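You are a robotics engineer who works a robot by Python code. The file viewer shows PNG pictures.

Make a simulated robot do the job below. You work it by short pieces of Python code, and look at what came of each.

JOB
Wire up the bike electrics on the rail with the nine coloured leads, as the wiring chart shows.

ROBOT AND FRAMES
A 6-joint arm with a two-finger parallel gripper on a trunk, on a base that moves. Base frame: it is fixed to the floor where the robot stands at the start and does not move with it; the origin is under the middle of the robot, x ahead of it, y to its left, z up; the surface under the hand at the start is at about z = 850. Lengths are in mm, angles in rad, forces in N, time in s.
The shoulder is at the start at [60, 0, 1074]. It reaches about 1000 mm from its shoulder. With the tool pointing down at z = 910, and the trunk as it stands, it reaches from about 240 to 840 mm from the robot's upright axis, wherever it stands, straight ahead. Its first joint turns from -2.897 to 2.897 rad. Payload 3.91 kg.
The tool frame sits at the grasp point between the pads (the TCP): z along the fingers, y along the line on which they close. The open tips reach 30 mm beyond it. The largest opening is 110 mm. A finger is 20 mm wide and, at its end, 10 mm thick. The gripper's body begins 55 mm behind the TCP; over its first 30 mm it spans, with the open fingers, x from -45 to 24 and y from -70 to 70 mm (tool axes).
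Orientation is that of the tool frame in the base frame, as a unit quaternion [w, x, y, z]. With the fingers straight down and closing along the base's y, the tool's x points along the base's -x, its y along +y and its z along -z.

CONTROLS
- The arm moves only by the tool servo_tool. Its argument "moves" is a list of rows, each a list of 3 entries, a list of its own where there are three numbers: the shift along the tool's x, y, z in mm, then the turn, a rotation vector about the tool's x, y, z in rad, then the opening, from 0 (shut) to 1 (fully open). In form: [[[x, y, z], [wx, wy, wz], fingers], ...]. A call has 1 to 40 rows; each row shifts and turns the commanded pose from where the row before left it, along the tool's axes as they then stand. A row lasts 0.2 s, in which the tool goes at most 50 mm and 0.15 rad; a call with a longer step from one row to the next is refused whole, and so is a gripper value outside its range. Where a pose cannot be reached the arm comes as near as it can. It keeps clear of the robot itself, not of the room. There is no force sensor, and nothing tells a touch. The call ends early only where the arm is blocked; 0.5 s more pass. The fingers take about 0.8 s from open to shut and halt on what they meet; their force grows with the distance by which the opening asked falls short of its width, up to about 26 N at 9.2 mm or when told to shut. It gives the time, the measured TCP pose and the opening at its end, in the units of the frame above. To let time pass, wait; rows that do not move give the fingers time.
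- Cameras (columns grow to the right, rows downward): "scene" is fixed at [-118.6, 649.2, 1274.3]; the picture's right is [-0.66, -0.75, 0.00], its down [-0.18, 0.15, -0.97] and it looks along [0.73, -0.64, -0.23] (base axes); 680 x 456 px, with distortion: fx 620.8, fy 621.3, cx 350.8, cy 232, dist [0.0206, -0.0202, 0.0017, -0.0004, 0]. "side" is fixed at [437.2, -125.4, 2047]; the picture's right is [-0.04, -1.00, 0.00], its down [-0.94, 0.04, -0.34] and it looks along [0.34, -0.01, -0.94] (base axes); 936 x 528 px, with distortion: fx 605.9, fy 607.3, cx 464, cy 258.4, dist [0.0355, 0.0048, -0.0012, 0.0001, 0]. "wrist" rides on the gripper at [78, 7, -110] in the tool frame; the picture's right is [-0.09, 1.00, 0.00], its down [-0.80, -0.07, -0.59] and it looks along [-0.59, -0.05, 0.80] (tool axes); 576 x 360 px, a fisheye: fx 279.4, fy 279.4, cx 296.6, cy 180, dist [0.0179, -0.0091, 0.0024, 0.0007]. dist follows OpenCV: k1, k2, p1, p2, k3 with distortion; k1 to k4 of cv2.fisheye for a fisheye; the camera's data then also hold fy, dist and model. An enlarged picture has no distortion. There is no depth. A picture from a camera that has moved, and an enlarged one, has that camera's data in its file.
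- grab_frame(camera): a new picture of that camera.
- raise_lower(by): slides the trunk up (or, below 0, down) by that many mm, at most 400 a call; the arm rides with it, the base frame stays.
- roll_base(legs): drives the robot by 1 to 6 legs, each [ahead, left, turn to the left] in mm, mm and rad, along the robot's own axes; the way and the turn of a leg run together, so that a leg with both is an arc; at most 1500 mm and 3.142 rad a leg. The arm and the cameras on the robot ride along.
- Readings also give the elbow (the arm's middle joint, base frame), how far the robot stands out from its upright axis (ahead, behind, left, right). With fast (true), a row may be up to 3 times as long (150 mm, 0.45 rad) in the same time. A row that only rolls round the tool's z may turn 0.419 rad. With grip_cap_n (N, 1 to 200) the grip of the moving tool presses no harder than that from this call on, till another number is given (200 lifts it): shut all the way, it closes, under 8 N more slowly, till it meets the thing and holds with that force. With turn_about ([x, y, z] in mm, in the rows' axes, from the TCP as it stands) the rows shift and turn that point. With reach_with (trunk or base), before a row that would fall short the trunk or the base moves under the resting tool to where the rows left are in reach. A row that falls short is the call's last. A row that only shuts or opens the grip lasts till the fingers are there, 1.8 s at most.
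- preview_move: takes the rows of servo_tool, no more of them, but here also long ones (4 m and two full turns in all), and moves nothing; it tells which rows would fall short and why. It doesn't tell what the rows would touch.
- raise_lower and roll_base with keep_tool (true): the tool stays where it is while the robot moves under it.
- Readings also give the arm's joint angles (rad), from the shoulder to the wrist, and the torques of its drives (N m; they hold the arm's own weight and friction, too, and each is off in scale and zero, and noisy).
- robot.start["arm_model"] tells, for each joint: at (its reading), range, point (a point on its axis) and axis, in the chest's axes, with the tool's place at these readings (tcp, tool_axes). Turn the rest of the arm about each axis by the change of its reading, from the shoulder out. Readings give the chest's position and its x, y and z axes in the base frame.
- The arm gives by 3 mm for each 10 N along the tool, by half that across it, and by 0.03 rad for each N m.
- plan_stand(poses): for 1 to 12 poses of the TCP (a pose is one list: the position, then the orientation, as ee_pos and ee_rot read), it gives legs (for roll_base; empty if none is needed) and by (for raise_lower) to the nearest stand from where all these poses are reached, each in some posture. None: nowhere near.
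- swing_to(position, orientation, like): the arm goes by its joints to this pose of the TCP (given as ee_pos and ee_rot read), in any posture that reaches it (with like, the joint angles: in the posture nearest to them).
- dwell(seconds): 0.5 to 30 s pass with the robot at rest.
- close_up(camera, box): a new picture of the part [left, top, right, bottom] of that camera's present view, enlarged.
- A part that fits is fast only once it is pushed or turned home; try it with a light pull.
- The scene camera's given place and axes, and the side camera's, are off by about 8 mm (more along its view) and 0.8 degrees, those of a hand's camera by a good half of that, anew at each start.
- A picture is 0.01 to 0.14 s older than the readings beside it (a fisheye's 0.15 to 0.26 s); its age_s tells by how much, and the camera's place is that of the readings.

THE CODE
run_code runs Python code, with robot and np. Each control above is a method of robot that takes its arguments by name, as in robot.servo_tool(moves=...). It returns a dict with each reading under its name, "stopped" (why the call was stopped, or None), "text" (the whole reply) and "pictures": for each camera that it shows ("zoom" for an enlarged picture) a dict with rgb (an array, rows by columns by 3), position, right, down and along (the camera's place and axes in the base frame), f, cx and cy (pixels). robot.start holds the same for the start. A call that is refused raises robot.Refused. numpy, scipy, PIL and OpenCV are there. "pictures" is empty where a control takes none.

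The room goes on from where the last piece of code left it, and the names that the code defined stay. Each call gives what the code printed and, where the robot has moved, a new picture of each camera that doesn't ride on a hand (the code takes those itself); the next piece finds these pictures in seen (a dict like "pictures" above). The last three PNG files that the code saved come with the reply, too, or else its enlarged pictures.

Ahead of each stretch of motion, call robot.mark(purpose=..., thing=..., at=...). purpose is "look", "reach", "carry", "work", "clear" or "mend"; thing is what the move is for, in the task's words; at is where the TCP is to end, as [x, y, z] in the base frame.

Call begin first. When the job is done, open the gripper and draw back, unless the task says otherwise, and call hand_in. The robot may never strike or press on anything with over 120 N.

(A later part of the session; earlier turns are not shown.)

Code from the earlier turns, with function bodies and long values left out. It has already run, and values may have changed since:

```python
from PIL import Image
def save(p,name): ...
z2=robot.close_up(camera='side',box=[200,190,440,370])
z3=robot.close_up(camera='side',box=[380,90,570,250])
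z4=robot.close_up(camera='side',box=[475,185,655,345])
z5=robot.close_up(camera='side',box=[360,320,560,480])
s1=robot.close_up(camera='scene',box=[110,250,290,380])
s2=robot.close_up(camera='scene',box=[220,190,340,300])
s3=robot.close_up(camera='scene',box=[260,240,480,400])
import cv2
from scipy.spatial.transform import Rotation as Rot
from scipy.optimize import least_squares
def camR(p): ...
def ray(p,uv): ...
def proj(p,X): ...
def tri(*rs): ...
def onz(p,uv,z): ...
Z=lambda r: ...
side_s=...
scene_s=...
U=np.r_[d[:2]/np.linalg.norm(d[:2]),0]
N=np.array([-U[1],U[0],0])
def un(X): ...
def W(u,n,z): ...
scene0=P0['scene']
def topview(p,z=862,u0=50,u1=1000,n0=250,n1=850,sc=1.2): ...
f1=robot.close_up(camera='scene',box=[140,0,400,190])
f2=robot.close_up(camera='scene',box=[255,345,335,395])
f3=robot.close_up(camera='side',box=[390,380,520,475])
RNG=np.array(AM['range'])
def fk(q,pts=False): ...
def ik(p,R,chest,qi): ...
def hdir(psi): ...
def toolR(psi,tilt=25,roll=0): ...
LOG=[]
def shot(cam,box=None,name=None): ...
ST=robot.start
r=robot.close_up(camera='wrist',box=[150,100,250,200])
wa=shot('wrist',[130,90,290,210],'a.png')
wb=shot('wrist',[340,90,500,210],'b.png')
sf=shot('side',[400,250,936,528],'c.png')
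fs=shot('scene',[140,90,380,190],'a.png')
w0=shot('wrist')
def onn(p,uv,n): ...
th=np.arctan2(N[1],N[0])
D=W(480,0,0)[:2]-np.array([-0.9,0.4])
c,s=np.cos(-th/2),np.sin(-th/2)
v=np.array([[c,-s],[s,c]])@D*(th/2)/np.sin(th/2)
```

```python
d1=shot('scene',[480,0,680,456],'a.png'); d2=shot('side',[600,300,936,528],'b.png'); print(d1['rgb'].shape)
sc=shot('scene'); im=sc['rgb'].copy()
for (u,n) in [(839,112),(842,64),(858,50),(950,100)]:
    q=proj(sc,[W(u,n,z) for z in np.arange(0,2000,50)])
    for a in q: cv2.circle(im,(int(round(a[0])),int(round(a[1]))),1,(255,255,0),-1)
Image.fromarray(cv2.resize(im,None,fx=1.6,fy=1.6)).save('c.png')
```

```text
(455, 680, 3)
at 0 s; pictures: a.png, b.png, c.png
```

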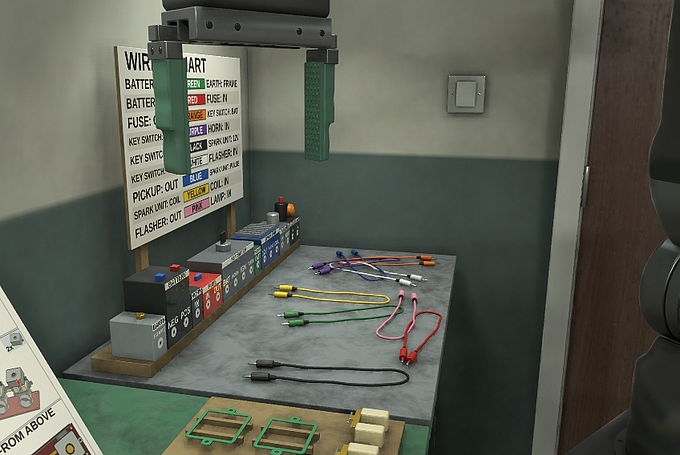

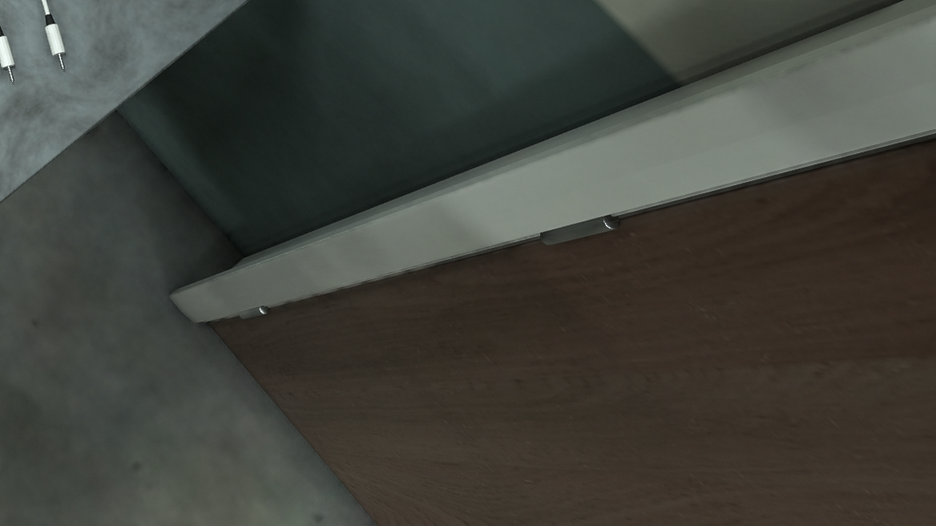

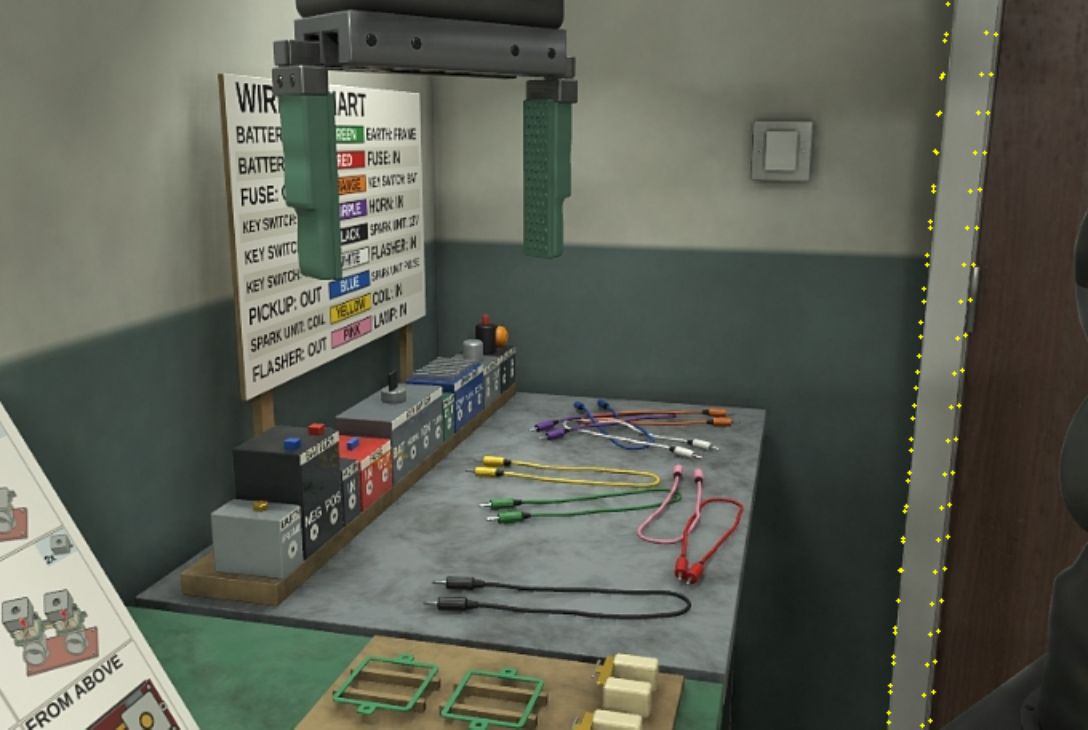

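```python
print(un(tri(ray(d2,(580,229)),ray(d1,(586,187)))[0]))
robot.mark(purpose='reach',thing='green lead',at=[float(x) for x in W(81,266,1239)])
r=robot.roll_base(legs=[[float(v[0]),float(v[1]),float(th)]]); print(r['text']); ST=r
print(un(np.array(r['ee_pos'])),un(np.array(r['chest position'])))
w1=shot('wrist',None,'a.png')
```

```text
[ 845.07   53.24 1051.54]
time_s: 3.0
ee_pos: [259.9, 96.5, 1240.1]
ee_rot: [0.001, -0.308, 0.951, -0.001]
opening: 110.0
joint angles: [-1.237, 0.311, 0.0, 1.271, 0.0, 1.56, 1.236]
joint torques: [-0.09, -13.87, 0.15, -9.54, -1.0, 0.14, 0.05]
elbow: [302.7, -269.0, 1500.7]
trunk travel left (down, up): [-489.0, 51.0]
robot x, y, heading: [274.5, -378.1, 0.619]
stands out: [312.0, 280.0, 470.0, 280.0]
chest position: [277.9, -381.3, 1074.5]
chest axes: [[0.8119, 0.5838, 0.0001], [-0.5838, 0.8119, -0.0016], [-0.001, 0.0012, 1.0]]
[  71.83  267.77 1240.1 ] [ 471.79    5.77 1074.5 ]
at 3 s; pictures: scene, side, a.png
```

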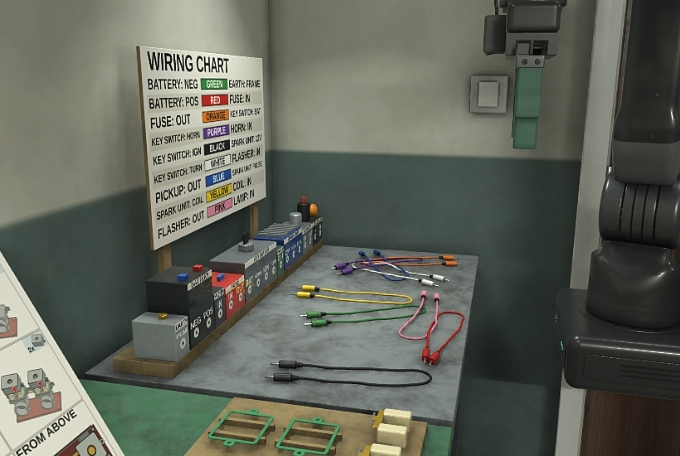

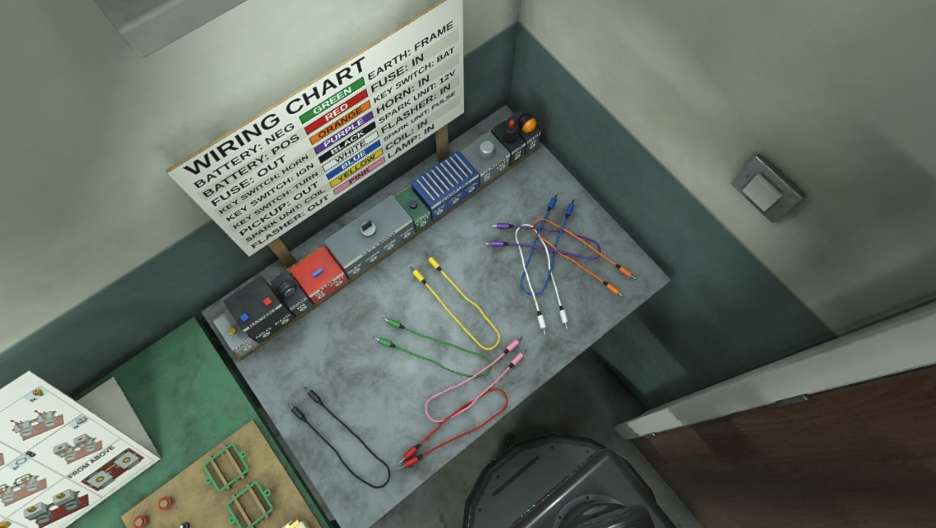

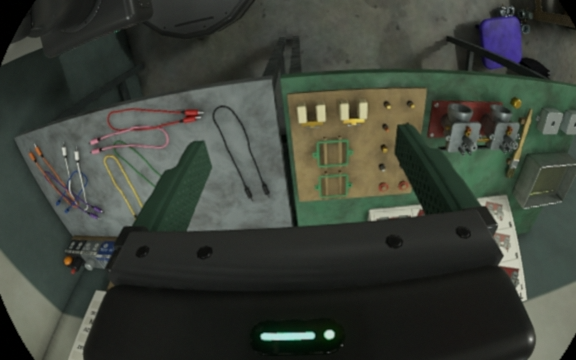

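```python
h1=shot('scene',[420,0,640,160],'a.png')
w1a=shot('wrist',[160,80,300,220],'b.png'); w1b=shot('wrist',[20,110,170,270],'c.png')
```

```text
at 3 s; pictures: a.png, b.png, c.png
```

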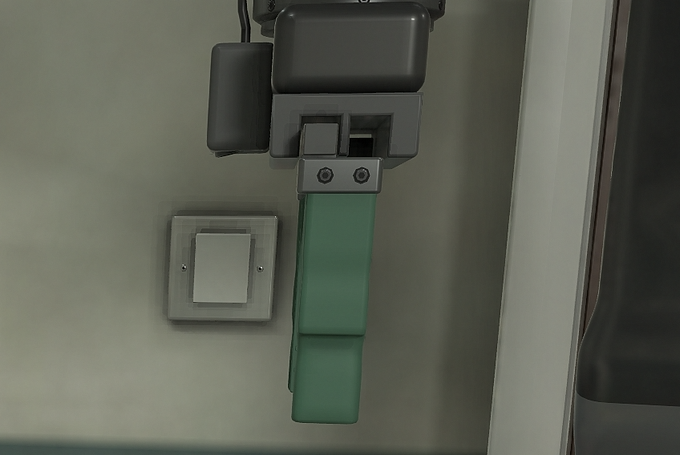

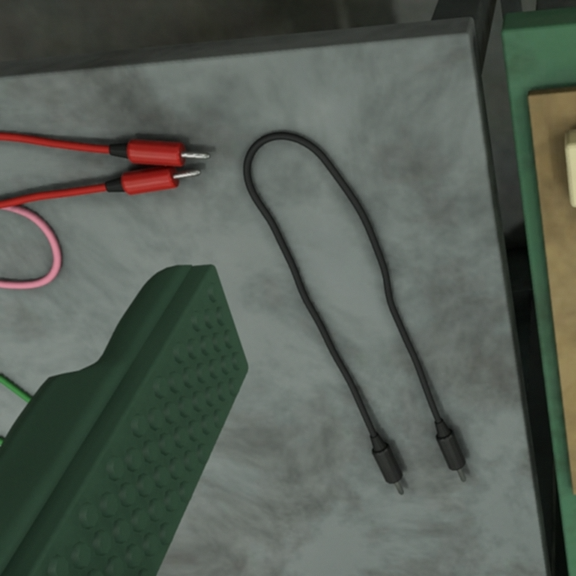

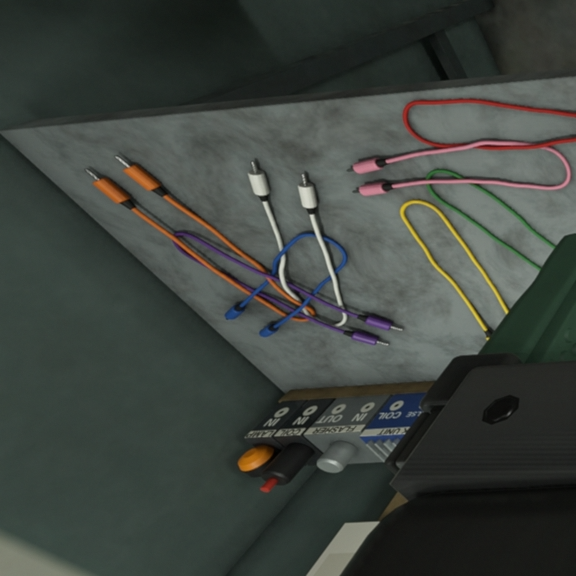

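```python
def q2R(q): return Rot.from_quat([q[1],q[2],q[3],q[0]]).as_matrix()
TILT=20.
G=np.array([-12.55,0,32.36])   # plug shoulder in the tool frame
def state2pose(x):
    R=toolR(x[3],x[4],x[5]); return W(*x[:3])-R@G,R
def pose2state(p,R,op,psi_near=0):
    f=lambda a:Rot.from_matrix(toolR(*a).T@R).as_rotvec()
    h=-R[:,0]; psi=np.degrees(np.arctan2(-h@U,h@N))
    a=least_squares(f,[psi,10,0]).x; a[0]+=360*np.round((psi_near-a[0])/360)
    return np.r_[un(p+R@G),a,op]
def meas(psi_near=None):
    return pose2state(np.array(ST['ee_pos']),q2R(ST['ee_rot']),ST['opening'],CUR[3] if psi_near is None else psi_near)
def plan(x0,wps,v=220,w=40,acc=450,blend=40,vend=None):
    # wps: states [u,n,z,psi,tilt,roll,opening]; rounded corners, smooth speed
    X=np.array([x0]+[list(a) for a in wps],float)
    def ln(d): return max(np.linalg.norm(d[:3]),np.linalg.norm(d[3:6])*v/w,1e-6)
    pts=[X[0]]
    bl=np.broadcast_to(blend,(max(len(X)-2,0),))
    for i in range(1,len(X)-1):
        la,lb=ln(X[i]-X[i-1]),ln(X[i+1]-X[i])
        ra=min(bl[i-1],la*(0.9 if i==1 else 0.5)); rb=min(bl[i-1],lb*(0.9 if i==len(X)-2 else 0.5))
        A=X[i]+(X[i-1]-X[i])*ra/la; B=X[i]+(X[i+1]-X[i])*rb/lb
        pts+=list(np.linspace(pts[-1],A,30)[1:])
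        pts+=[(1-t)**2*A+2*t*(1-t)*X[i]+t*t*B for t in np.linspace(0,1,25)[1:]]
    pts+=list(np.linspace(pts[-1],X[-1],40)[1:]); pts=np.array(pts)
    ds=np.array([ln(d) for d in np.diff(pts,axis=0)]); s=np.r_[0,np.cumsum(ds)]; L=s[-1]
    vp=min(v,np.sqrt(acc*L)); ta=vp/acc*1.0; T=L/vp+ta
    n=max(int(np.ceil(T/0.2)),2); tt=np.linspace(0,T,400)
    vv=np.minimum(1,np.minimum(tt,T-tt)/ta); vv=vv*vv*(3-2*vv); ss=np.r_[0,np.cumsum((vv[1:]+vv[:-1])/2)]; ss*=L/ss[-1]
    si=np.interp(np.linspace(0,T,n+1)[1:],tt,ss)
    return np.array([np.interp(si,s,pts[:,k]) for k in range(7)]).T
def rows_of(x0,xs):
    p,R=state2pose(x0); rows=[]
    for x in xs:
        p2,R2=state2pose(x)
        rows.append([[float(a) for a in R.T@(p2-p)],[float(a) for a in Rot.from_matrix(R.T@R2).as_rotvec()],float(np.clip(x[6]/110,0,1))]); p,R=p2,R2
    return rows
def chest(): return np.array(ST['chest position']),np.array(ST['chest axes']).T
def check(xs):
    q=np.array(ST['joint angles']); Q=[]
    for x in xs:
        q,e=ik(*state2pose(x),chest(),q); Q.append(q)
        if e>1e-3 or np.any(q<RNG[:,0]-1e-6) or np.any(q>RNG[:,1]+1e-6): print('LIMIT',x,q,e); return False
    Q=np.array(Q); 
    return True
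def run(xs,**kw):
    global ST,CUR
    xs=np.array(xs,float); assert check(xs)
    rows=rows_of(CUR,xs)
    assert max(np.linalg.norm(r[0]) for r in rows)<=50 and max(np.linalg.norm(r[1]) for r in rows)<=0.15,'step'
    for i in range(0,len(rows),40):
        ST=robot.servo_tool(moves=rows[i:i+40],**kw); CUR=xs[min(i+39,len(xs)-1)].copy()
        if ST['stopped']:
            print('STOPPED',ST['stopped'],ST['text']); op=CUR[6]; CUR=meas(); CUR[6]=op; return ST
    m=meas(); print('t',ST['time_s'],'rows',len(rows),'at',m,'err',(m-CUR)[:6]); return ST
def go(wps,mark=None,**kw):
    xs=plan(CUR,wps,**kw)
    if mark: robot.mark(purpose=mark[0],thing=mark[1],at=[float(a) for a in state2pose(mark[2] if len(mark)>2 else xs[-1])[0]])
    return run(xs)
CUR=np.zeros(7); CUR=meas(); print(CUR)
for nm,uv in [('tip',(127,176)),('sh',(201,179)),('end',(350,184)),('rel',(407,186))]:
    o,d=ray(Z(f2),uv); X=o+d*((219-o@U)/(d@U)); print(nm,un(X),np.linalg.norm(X-o)/Z(f2)['f'])
g1=shot('side',[365,310,425,355],'a.png'); g2=shot('scene',[292,300,346,336],'b.png')
```

```text
[  71.8   280.36 1207.76    0.51    0.07    0.14  110.  ]
tip [219.   601.94 860.68] 0.18383298645466153
sh [219.   587.95 861.66] 0.18289051939139647
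end [219.   560.09 863.81] 0.1810983054751119
rel [219.   549.54 864.6 ] 0.18045681452213935
at 3 s; pictures: a.png, b.png
```

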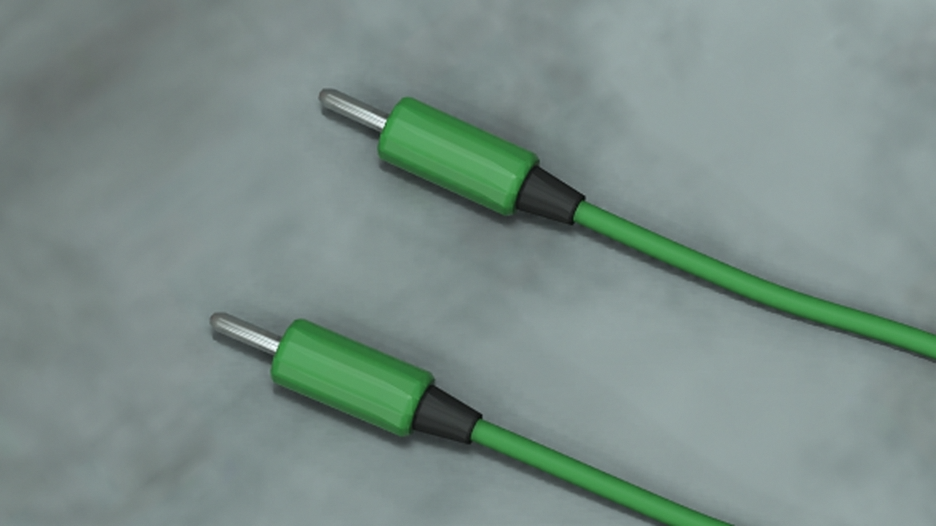

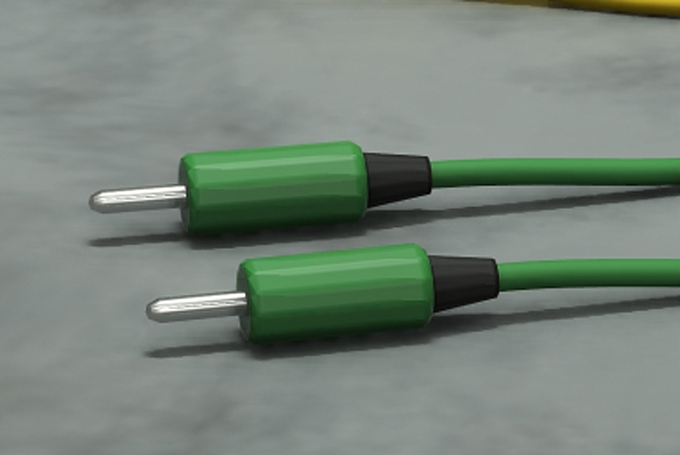

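```python
tip=tri(ray(g1,(210,319)),ray(g2,(146,310)))[0]; rel=tri(ray(g1,(477,430)),ray(g2,(498,277)))[0]
a,b=un(tip),un(rel); dd=a-b; psi=np.degrees(np.arctan2(-dd[0],dd[1])); sh=a-dd/np.linalg.norm(dd)*14
print(a,b,np.linalg.norm(dd),psi,sh)
robot.mark(purpose='reach',thing='green lead, first plug',at=[float(x) for x in state2pose([*sh,psi,20,0,30])[0]])
ST=robot.raise_lower(by=-170); CUR=meas(); print(CUR, ST['chest position'])
w2=shot('wrist'); w2a=shot('wrist',[90,40,290,240]); w2b=shot('wrist',[260,40,460,240]); h2=shot('scene',[420,130,640,290])
go([[sh[0]-8,sh[1]-25,sh[2]+90,psi,20,0,30]],v=250)
w3=shot('wrist',None,'a.png'); w3a=shot('wrist',[236,90,356,210],'b.png')
print(ST['text'])
```

```text
[373.08 600.09 864.38] [397.99 556.7  863.73] 50.03744509241159 29.852443856941914 [380.05 587.95 864.2 ]
[  72.71  282.17 1037.26    0.51    0.07    0.14  110.  ] [277.0, -383.1, 905.4]
t 9.0 rows 12 at [372.94 564.15 952.83  29.63  19.86  -0.32  30.  ] err [ 0.89  1.2  -1.37 -0.22 -0.14 -0.32]
time_s: 9.0
ee_pos: [666.4, 1.9, 979.0]
ee_rot: [0.144, -0.529, 0.831, 0.095]
opening: 30.0
joint angles: [-0.276, 0.318, 0.0, 1.543, 0.105, 0.946, -0.281]
joint torques: [-0.19, -13.33, 0.11, -8.62, -0.85, -0.27, 0.05]
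elbow: [382.3, -277.7, 1327.6]
joints allow a turn about the tool's z of: [3.142, -2.618]
trunk travel left (down, up): [-319.0, 221.0]
robot x, y, heading: [274.5, -378.2, 0.619]
stands out: [570.0, 280.0, 280.0, 280.0]
chest position: [279.4, -381.7, 904.5]
chest axes: [[0.812, 0.5836, -0.0007], [-0.5836, 0.812, -0.0003], [0.0004, 0.0006, 1.0]]
at 9 s; pictures: scene, side, a.png, b.png
```

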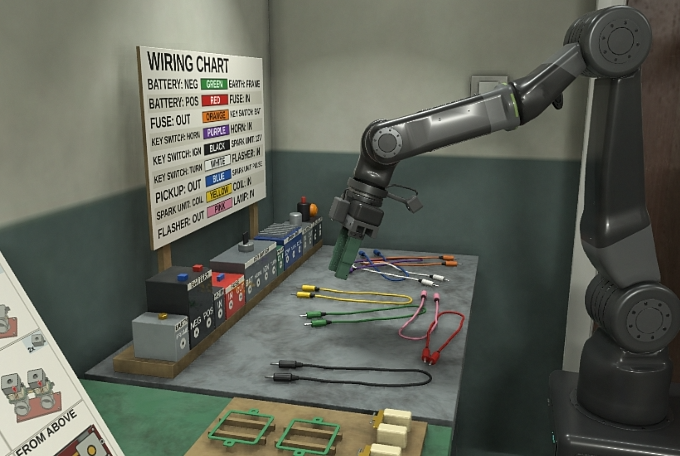

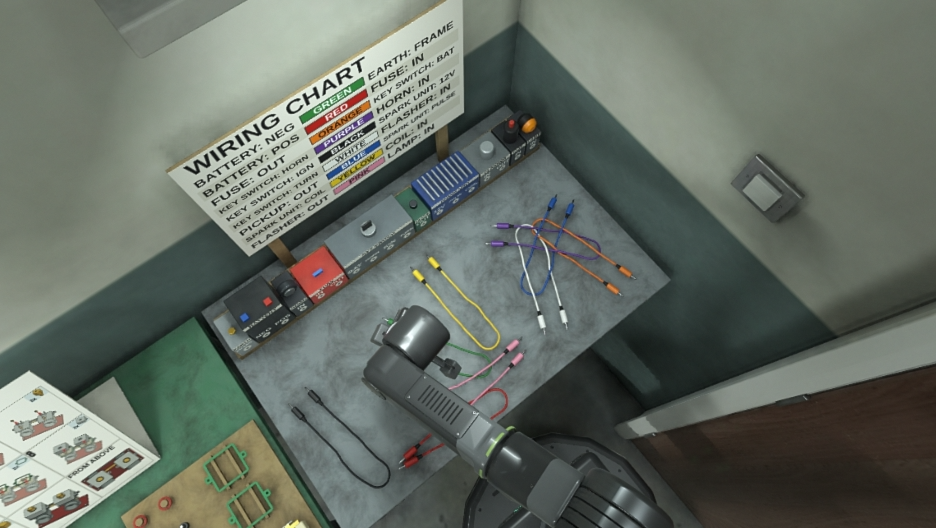

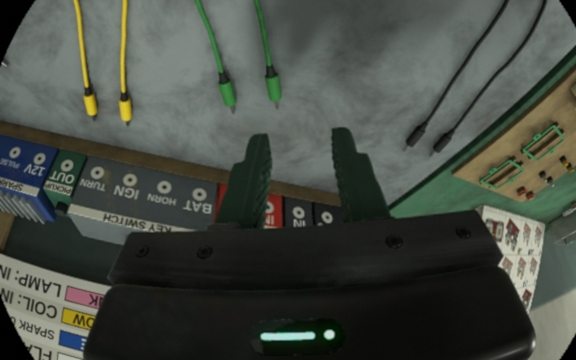

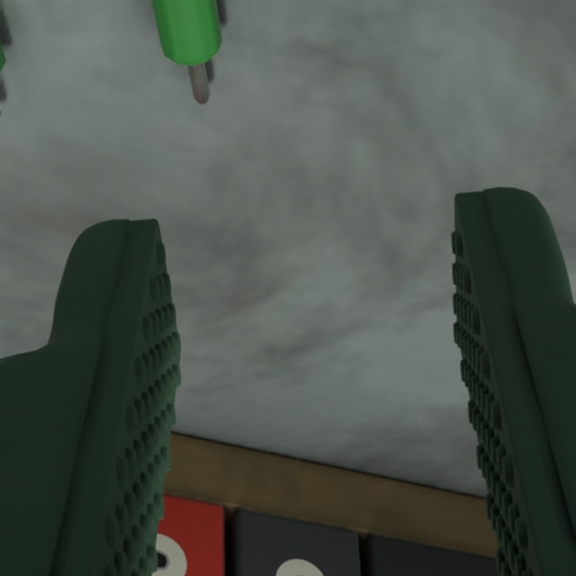

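```python
w3s=[shot('wrist',b) for b in ([0,120,120,240],[110,130,230,250],[240,150,360,270],[60,0,200,140],[170,0,310,140],[290,0,430,140],[370,60,490,180],[420,0,560,140])]
def montage(ps,name,cols=2,sc=1.0):
    ims=[p['rgb'] if isinstance(p,dict) else p for p in ps]; h=max(i.shape[0] for i in ims); w=max(i.shape[1] for i in ims)
    rows=-(-len(ims)//cols); M=np.zeros((h*rows,w*cols,3),np.uint8)
    for k,i in enumerate(ims): M[k//cols*h:k//cols*h+i.shape[0],k%cols*w:k%cols*w+i.shape[1]]=i
    if sc!=1: M=cv2.resize(M,None,fx=sc,fy=sc,interpolation=cv2.INTER_AREA)
    Image.fromarray(M).save(name)
montage(w3s[:4],'a.png'); montage(w3s[4:],'b.png')
h3=shot('scene',[300,220,400,290],'c.png')
print([ (p['id'],p['f']) for p in w3s])
```

```text
[(20, 544.2), (21, 1030.3), (22, 1277.5), (23, 561.2), (24, 863.9), (25, 852.8), (26, 929.0), (27, 289.4)]
at 9 s; pictures: a.png, b.png, c.png
```

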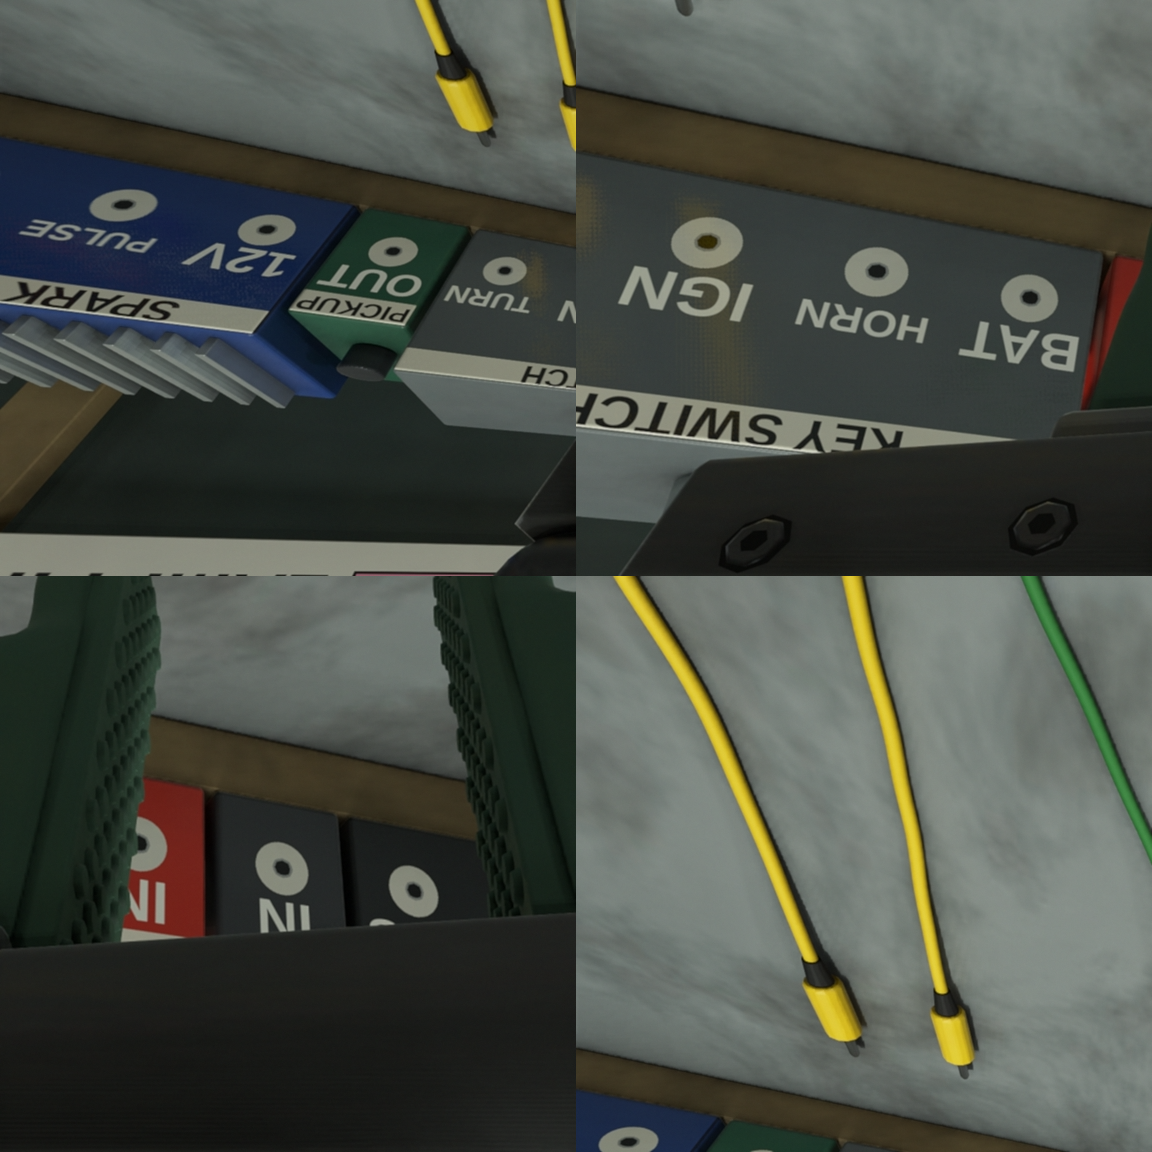

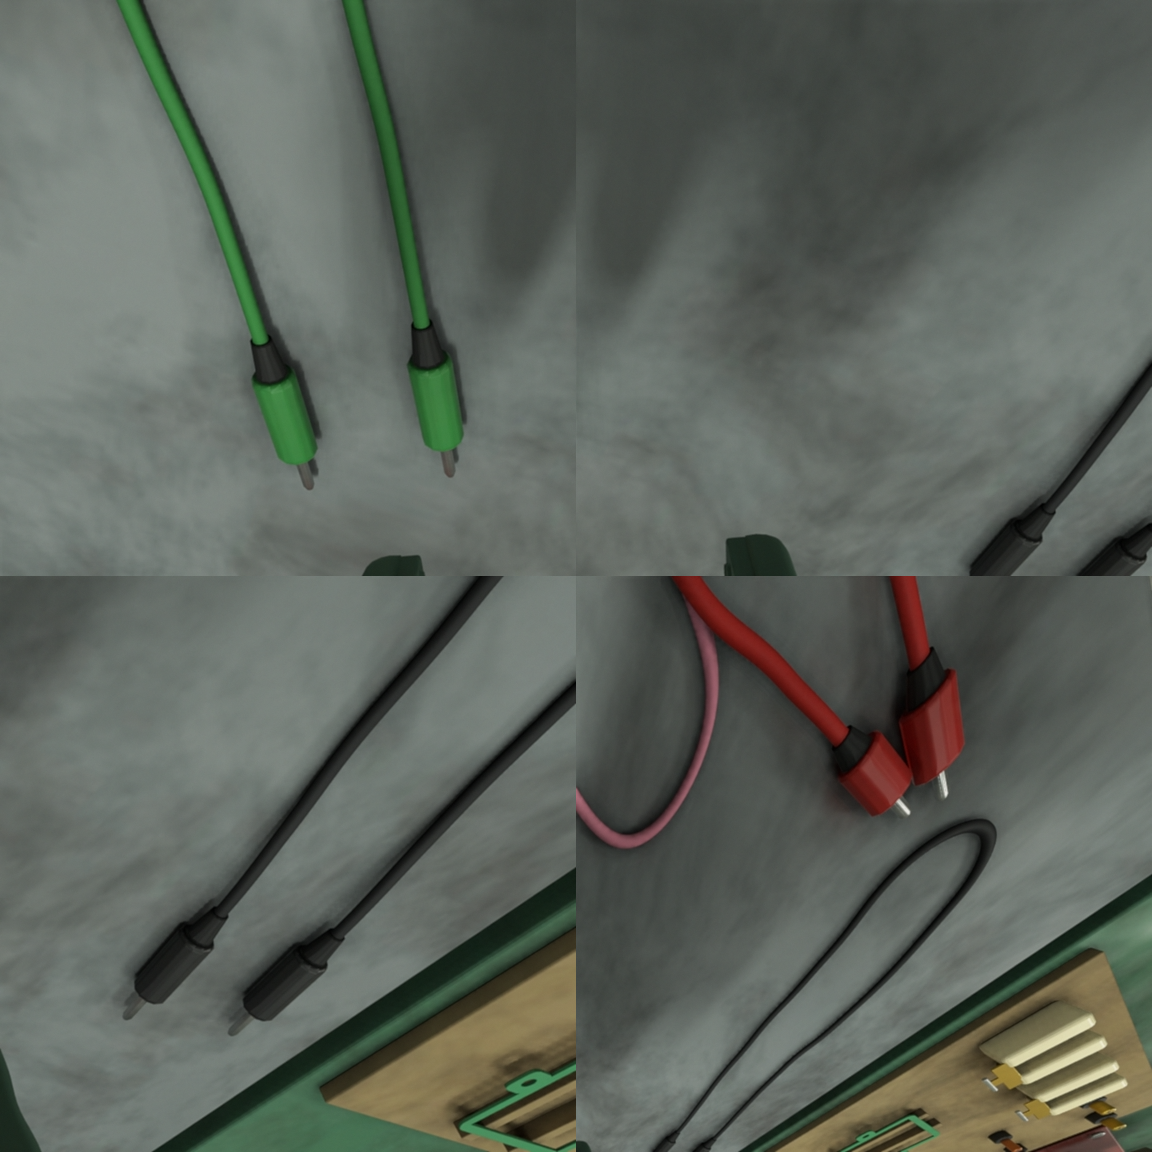

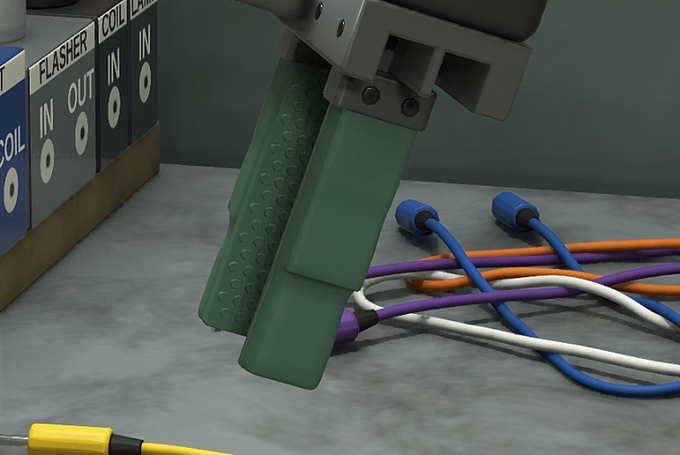

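```python
montage([w2a,w2b],'a.png'); save(h2,'b.png')
k1=shot('side',[280,375,340,430],'c.png')
```

```text
at 9 s; pictures: a.png, b.png, c.png
```

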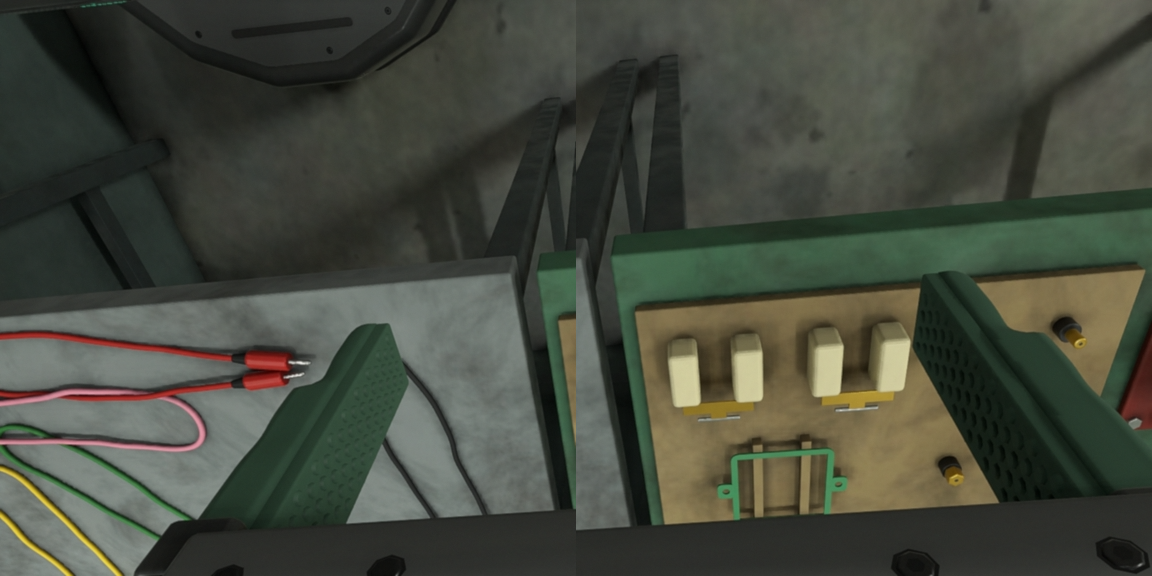

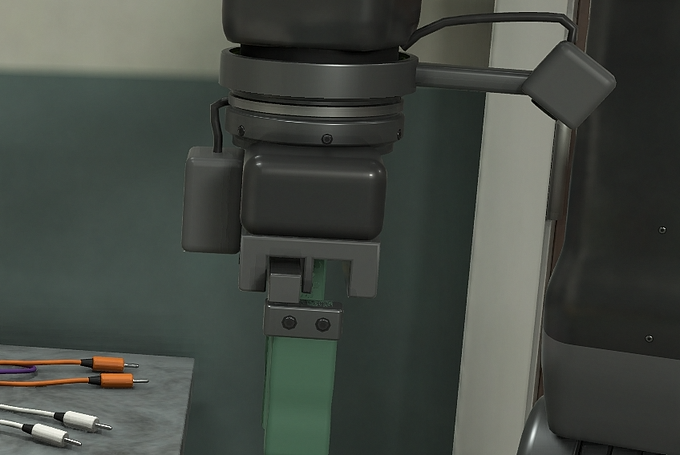

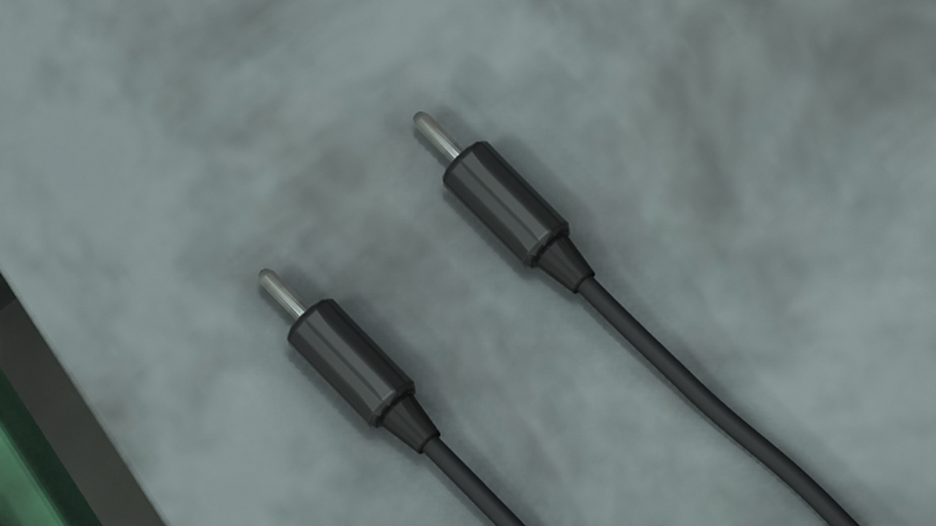

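```python
for p in (w0,w1,w2,w3):
    R=q2R(p['ee_rot']/np.linalg.norm(p['ee_rot'])); print(R.T@(p['position']-p['ee_pos']), np.degrees(Rot.from_matrix(R.T@camR(p).T).as_rotvec()))
for zz_,c in ((z2,'side'),(z3,'side'),(z4,'side'),(z5,'side'),(f3,'side'),(s1,'scene'),(s2,'scene'),(s3,'scene'),(f1,'scene'),(f2,'scene')): Z(zz_)['cam']=c
OBS=[]  # (picture, name, uv, sigma px)
def ob(p,name,uv,s=1.0): OBS.append((p,name,np.array(uv,float),s))
def refine_socket(p,uv,rad):
    g=cv2.cvtColor(p['rgb'],cv2.COLOR_RGB2GRAY).astype(float); x,y=int(round(uv[0])),int(round(uv[1])); r=int(rad)
    if x-r<0 or y-r<0 or x+r>=g.shape[1] or y+r>=g.shape[0]: return np.array(uv,float)
    P=cv2.resize(g[y-r:y+r+1,x-r:x+r+1],None,fx=4,fy=4,interpolation=cv2.INTER_CUBIC)
    c=P.shape[0]//2; hi=np.percentile(P[c-2*r:c+2*r,c-2*r:c+2*r],90); lo=np.percentile(P,10)
    m=(P>(hi+lo)/2).astype(np.uint8); cs,hh=cv2.findContours(m,cv2.RETR_CCOMP,cv2.CHAIN_APPROX_NONE)
    best=None
    for k,cn in enumerate(cs):
        if hh[0][k][3]>=0 and len(cn)>10:
            M=cv2.moments(cn); cc=np.array([M['m10'],M['m01']])/M['m00']; dd=np.linalg.norm(cc-c)
            if best is None or dd<best[0]: best=(dd,cc)
    if best is None or best[0]>4*4: return np.array(uv,float)
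    return (best[1]+0.5)/4-0.5+[x-r,y-r]
for i,(a,b) in enumerate(zip(side_s,scene_s)):
    ob(Z(a[0]),f'S{i}',refine_socket(Z(a[0]),a[1],14),0.5); ob(Z(b[0]),f'S{i}',refine_socket(Z(b[0]),b[1],16),0.5)
for p,l in ((w3s[0],{12:(124,205),11:(267,230),10:(393,251),9:(505,271)}),(w3s[1],{8:(131,242),7:(300,272),6:(453,298)}),(w3s[2],{3:(281,292),2:(413,314)}),(w1b,{17:(281,413),16:(310,411),15:(339,410),14:(368,408),13:(397,407)})):
    for i,uv in l.items(): q=refine_socket(p,uv,30 if p is not w1b else 9); ob(p,f'S{i}',q,0.5)
for nm,l in {'g1t':[(g1,(210,319)),(g2,(146,310)),(w3s[4],(450,476)),(w3a,(202,102))],'g2t':[(g1,(319,94)),(g2,(89,202)),(w3s[4],(309,488))],
 'g1r':[(g1,(477,430)),(g2,(498,277)),(w3s[4],(421,326))],'g2r':[(g1,(579,211)),(g2,(431,174)),(w3s[4],(261,342))],
 'k1t':[(k1,(262,270)),(Z(f2),(79,285)),(w3s[6],(231,457)),(w1a,(464,479))],'k2t':[(k1,(417,113)),(Z(f2),(127,176)),(w3s[6],(125,441)),(w1a,(403,492))],
 'k1r':[(k1,(430,444)),(Z(f2),(371,295)),(w3s[6],(336,357))],'k2r':[(k1,(586,283)),(Z(f2),(407,186)),(w3s[6],(219,337))],
 'r1t':[(Z(f3),(160,459)),(Z(s3),(496,350)),(w1a,(200,173)),(w2a,(304,374)),(w3s[7],(333,238))],'r2t':[(Z(f3),(154,493)),(Z(s3),(510,356)),(w1a,(209,156)),(w2a,(310,363)),(w3s[7],(368,221))],
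 'o1':[(Z(z4),(702,309)),(Z(s3),(594,53)),(w1b,(87,168)),(h2,(139,366))],'o2':[(Z(z4),(661,366)),(Z(s3),(604,69)),(w1b,(117,155)),(h2,(148,381))],
 'w1':[(Z(z4),(476,476)),(Z(s3),(567,116)),(w1b,(253,160)),(h2,(112,428))],'w2':[(Z(z4),(405,493)),(Z(s3),(537,133)),(w1b,(305,174)),(h2,(82,444))],
 'pA':[(Z(z4),(224,133)),(Z(s3),(227,83)),(w1b,(389,345))],'pB':[(Z(z4),(206,193)),(Z(s3),(245,98)),(w1b,(403,329))],
 'y1':[(Z(z2),(777,187)),(Z(s3),(129,136)),(w3s[3],(278,480)),(w3s[0],(487,145))],'y2':[(Z(z2),(730,225)),(Z(s3),(114,155)),(w3s[3],(389,501))]}.items():
    for p,uv in l: ob(p,nm,uv,1.5)
# finger corners: (picture, sx, sy, uv)
FOBS=[(wa,1,-1,(303,272)),(wa,-1,-1,(332,358)),(wb,1,1,(168,235)),(wb,-1,1,(158,317)),(w1a,1,-1,(214,265)),(w1a,-1,-1,(248,369)),(w3a,1,-1,(157,219)),(w3a,1,1,(456,194)),(fs,-1,-1,(530,283)),(fs,1,-1,(574,289)),(fs,1,1,(208,323))]
MR=Rot.from_matrix([q2R(p['ee_rot']/np.linalg.norm(p['ee_rot'])).T@camR(p).T for p in (w0,w1,w2,w3)]).mean().as_matrix()
MT=np.mean([q2R(p['ee_rot']/np.linalg.norm(p['ee_rot'])).T@(p['position']-p['ee_pos']) for p in (w0,w1,w2,w3)],axis=0); print(MT)
```

```text
[  76.77    7.01 -109.6 ] [-27.61 -30.23  91.49]
[  75.97    7.65 -108.72] [-27.5  -29.96  91.64]
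[  78.36    7.4  -110.52] [-27.73 -30.04  91.52]
[  78.54    7.46 -108.82] [-27.67 -30.03  91.51]
[  77.41    7.38 -109.41]
at 9 s; pictures: none, as the robot has not moved
```

```python
np.set_printoptions(precision=2,suppress=True,linewidth=160)
for p in (w0,w1,w2,w3): print(un(p['position']),un(p['ee_pos']),[ '%.4f'%a for a in p['along']])
MT=np.array([77.8,7.2,-109.8])
CAL={'side':np.zeros(6),'scene':np.zeros(6),'wrist':np.zeros(6)}
def cor(p,cal=None,extra=None):
    d=(cal or CAL)[p['cam']]
    if extra is not None: d=d+extra
    R=camR(p).T; R2=R@Rot.from_rotvec(d[3:]).as_matrix()
    q=dict(p); q['position']=np.array(p['position'])+R@d[:3]; q['right'],q['down'],q['along']=R2.T; return q
def toolpose(p):  # tool pose from a wrist picture's given camera pose
    R=camR(p).T@MR.T; return np.array(p['position'])-R@MT,R
def pkey(p): return tuple(np.round(p['position'],1))
def solveBA(verbose=True,spos=0.4,srot=0.0012):
    global CAL,PTS,SL,EX,FP
    names=sorted({o[1] for o in OBS if o[1][0]!='S'}); keys=sorted({pkey(o[0]) for o in OBS if o[0]['cam']=='wrist'})
    X0=[tri(*[ray(cor(o[0]),o[2]) for o in OBS if o[1]==n])[0] for n in names]
    x0=np.r_[CAL['side'],CAL['scene'],CAL['wrist'],[172.9,720,903,0,41.55,0],[9.5,0.8,30],np.zeros(6*len(keys)),np.ravel(X0)]
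    def unpack(x):
        cal={'side':x[:6],'scene':x[6:12],'wrist':x[12:18]}; sl=x[18:24]; fp=x[24:27]
        ex={k:x[27+6*i:33+6*i] for i,k in enumerate(keys)}; P=x[27+6*len(keys):].reshape(-1,3); pts=dict(zip(names,P))
        for i in range(18): pts[f'S{i}']=W(sl[0]+i*sl[4],sl[1]+i*sl[3],sl[2]+i*sl[5])
        return cal,sl,fp,ex,pts
    groups={}
    for j,o in enumerate(OBS): groups.setdefault(id(o[0]),[]).append(j)
    def f(x,show=False):
        cal,sl,fp,ex,pts=unpack(x); r=[]
        for js in groups.values():
            p=OBS[js[0]][0]; q=cor(p,cal,ex.get(pkey(p)) if p['cam']=='wrist' else None)
            e=np.atleast_2d(proj(q,[pts[OBS[j][1]] for j in js]))-np.array([OBS[j][2] for j in js])
            if show: print(p['cam'],p.get('id'),[(OBS[j][1],tuple(np.round(a,1).tolist())) for j,a in zip(js,e) if np.linalg.norm(a)>2*OBS[j][3]],'rms %.2f'%np.sqrt((e**2).mean()))
            r.append((e/np.array([OBS[j][3] for j in js])[:,None]).ravel())
        for p,sx,sy,uv in FOBS:
            t,R=toolpose(p if p['cam']=='wrist' else (w0 if p is fs else p['w'])); e=proj(cor(p,cal),t+R@[sx*fp[0],sy*(p['opening']/2+fp[1]),fp[2]])-uv
            if show: print('finger',p['id'],e)
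            r.append(e/(1.5 if p['cam']=='wrist' else 5))
        for c,s in (('side',1),('scene',1),('wrist',0.6)): r.append(cal[c]/np.array([6,6,9,0.01,0.01,0.01])/s)
        r.append((fp-[9.5,0.5,30])/[1,0.7,0.3]); r.append([sl[5]/0.03])
        for k in keys: r.append(ex[k]/np.array([spos]*3+[srot]*3))
        return np.concatenate(r)
    s=least_squares(f,x0,x_scale='jac',loss='soft_l1',f_scale=2)
    CAL,SL,FP,EX,PTS=unpack(s.x)
    C=np.linalg.inv(s.jac.T@s.jac); sd=np.sqrt(np.diag(C))
    if verbose: f(s.x,True)
    for c in CAL: print(c,CAL[c][:3],np.degrees(CAL[c][3:]))
    print('sock',SL,'sd',sd[18:24],'finger',FP,'sd wrist',sd[12:15],np.degrees(sd[15:18]))
    if verbose:
        for k in keys: print(k,EX[k][:3],np.degrees(EX[k][3:]))
        for n in names: print(n,un(PTS[n]))
solveBA()
```

```text
[-221.17  389.04 1348.3 ] [-171.24  447.77 1238.7 ] ['0.5931', '-0.0507', '-0.8036']
[  64.58  191.6  1348.7 ] [  71.83  267.77 1240.1 ] ['0.5100', '0.3024', '-0.8052']
[  65.75  191.01 1180.  ] [  72.74  269.58 1069.6 ] ['0.5113', '0.3058', '-0.8031']
[ 433.03  444.57 1054.7 ] [384.34 544.4  979.  ] ['0.3934', '0.7323', '-0.5559']
side None [] rms 0.43
scene None [] rms 0.10
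scene None [] rms 0.05
side None [] rms 0.10
wrist 20 [] rms 0.28
wrist 21 [] rms 0.06
wrist 22 [] rms 0.10
wrist 11 [] rms 0.48
side 12 [] rms 0.78
scene 13 [] rms 0.56
wrist 24 [('g1r', (0.7, -3.7)), ('g2r', (-0.2, -3.2))] rms 1.84
wrist 19 [] rms 0.82
side 29 [] rms 0.67
scene None [] rms 0.41
wrist 26 [] rms 1.05
wrist 10 [('k2t', (-2.3, 2.1))] rms 1.62
side None [] rms 0.77
scene None [] rms 0.62
wrist 15 [] rms 1.67
wrist 27 [] rms 0.49
side None [] rms 0.61
scene 17 [] rms 0.56
wrist 23 [] rms 0.62
finger 0 [-0.3 -0.1]
finger 0 [-0.14  0.37]
finger 1 [ 2.73 -0.6 ]
finger 1 [0.87 0.5 ]
finger 10 [-1.42  0.37]
finger 10 [-0.61 -0.42]
finger 19 [3.46 0.22]
finger 19 [-3.36  0.25]
finger 3 [2.74 4.84]
finger 3 [3.71 5.94]
finger 3 [-4.74 10.67]
side [ 1.78  0.4  -9.41] [ 0.18 -0.08  0.18]
scene [-5.98  4.39 -4.25] [-0.01 -0.25 -0.53]
wrist [-2.04 -0.   -6.33] [-0.04 -0.45  0.17]
sock [169.49 728.45 894.42   0.21  42.33   0.06] sd [0.83 0.85 0.9  0.07 0.09 0.04] finger [10.    3.29 30.04] sd wrist [0.3  0.43 0.94] [0.12 0.08 0.07]
(np.float64(193.6), np.float64(58.3), np.float64(1348.7)) [-0.4   0.21  0.01] [-0.02  0.01 -0.06]
(np.float64(193.8), np.float64(57.0), np.float64(1180.0)) [ 0.19 -0.43  0.06] [0.09 0.04 0.04]
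(np.float64(613.2), np.float64(-95.6), np.float64(1054.7)) [ 0.17 -0.12  0.27] [-0.04 -0.07  0.02]
g1r [397.95 564.06 856.62]
g1t [373.04 608.07 856.63]
g2r [434.06 584.38 856.73]
g2t [410.67 629.08 856.48]
k1r [178.99 551.91 856.  ]
k1t [170.27 601.39 855.76]
k2r [220.85 559.33 855.99]
k2t [212.01 608.8  855.79]
o1 [875.16 374.66 856.58]
o2 [829.05 363.17 856.87]
pA [712.22 654.38 855.21]
pB [676.82 628.91 855.05]
r1t [276.52 381.52 856.35]
r2t [268.97 373.45 856.85]
w1 [691.32 380.8  857.53]
w2 [650.1  399.55 856.02]
y1 [563.06 686.63 856.57]
y2 [520.25 683.19 856.4 ]
at 9 s; pictures: none, as the robot has not moved
```

```python
def plugstate(tip,rel):
    a,b=un(tip),un(rel); dd=a-b; L=np.linalg.norm(dd); psi=np.degrees(np.arctan2(-dd[0],dd[1])); sh=a-dd/L*14*L/51.5
    return sh,psi,L,np.degrees(np.arcsin(dd[2]/L))
sh,psi,L,pit=plugstate(PTS['g1t'],PTS['g1r']); print(sh,psi,L,pit)
go([[sh[0],sh[1],sh[2]+16,psi,20,0,30]],v=160)
w4=shot('wrist',None); w4a=shot('wrist',[236,70,356,190]); 
def around(cam,X,half):
    p=cor(shot(cam)); LOG.pop(); c=proj(p,X); asp=1.0
    return shot(cam,[c[0]-half,c[1]-half*0.67,c[0]+half,c[1]+half*0.67] if cam!='wrist' else [c[0]-half,c[1]-half,c[0]+half,c[1]+half])
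w4b=shot('wrist',[110,130,230,250]); w4c=shot('wrist',[130,60,250,180]); w4d=shot('wrist',[400,100,520,220])
montage([w4a,w4b,w4c,w4d],'a.png')
h4=around('scene',W(*sh)+[0,0,15],40); save(h4,'b.png'); save(w4,'c.png')
```

```text
[379.81 596.11 856.63] 29.51705071797799 50.56788122277831 0.008094119418148929
t 11.2 rows 5 at [380.05 595.35 871.59  29.64  19.77  -0.38  30.  ] err [ 0.24 -0.76 -1.03  0.12 -0.23 -0.38]
at 11 s; pictures: scene, side, a.png, b.png, c.png
```

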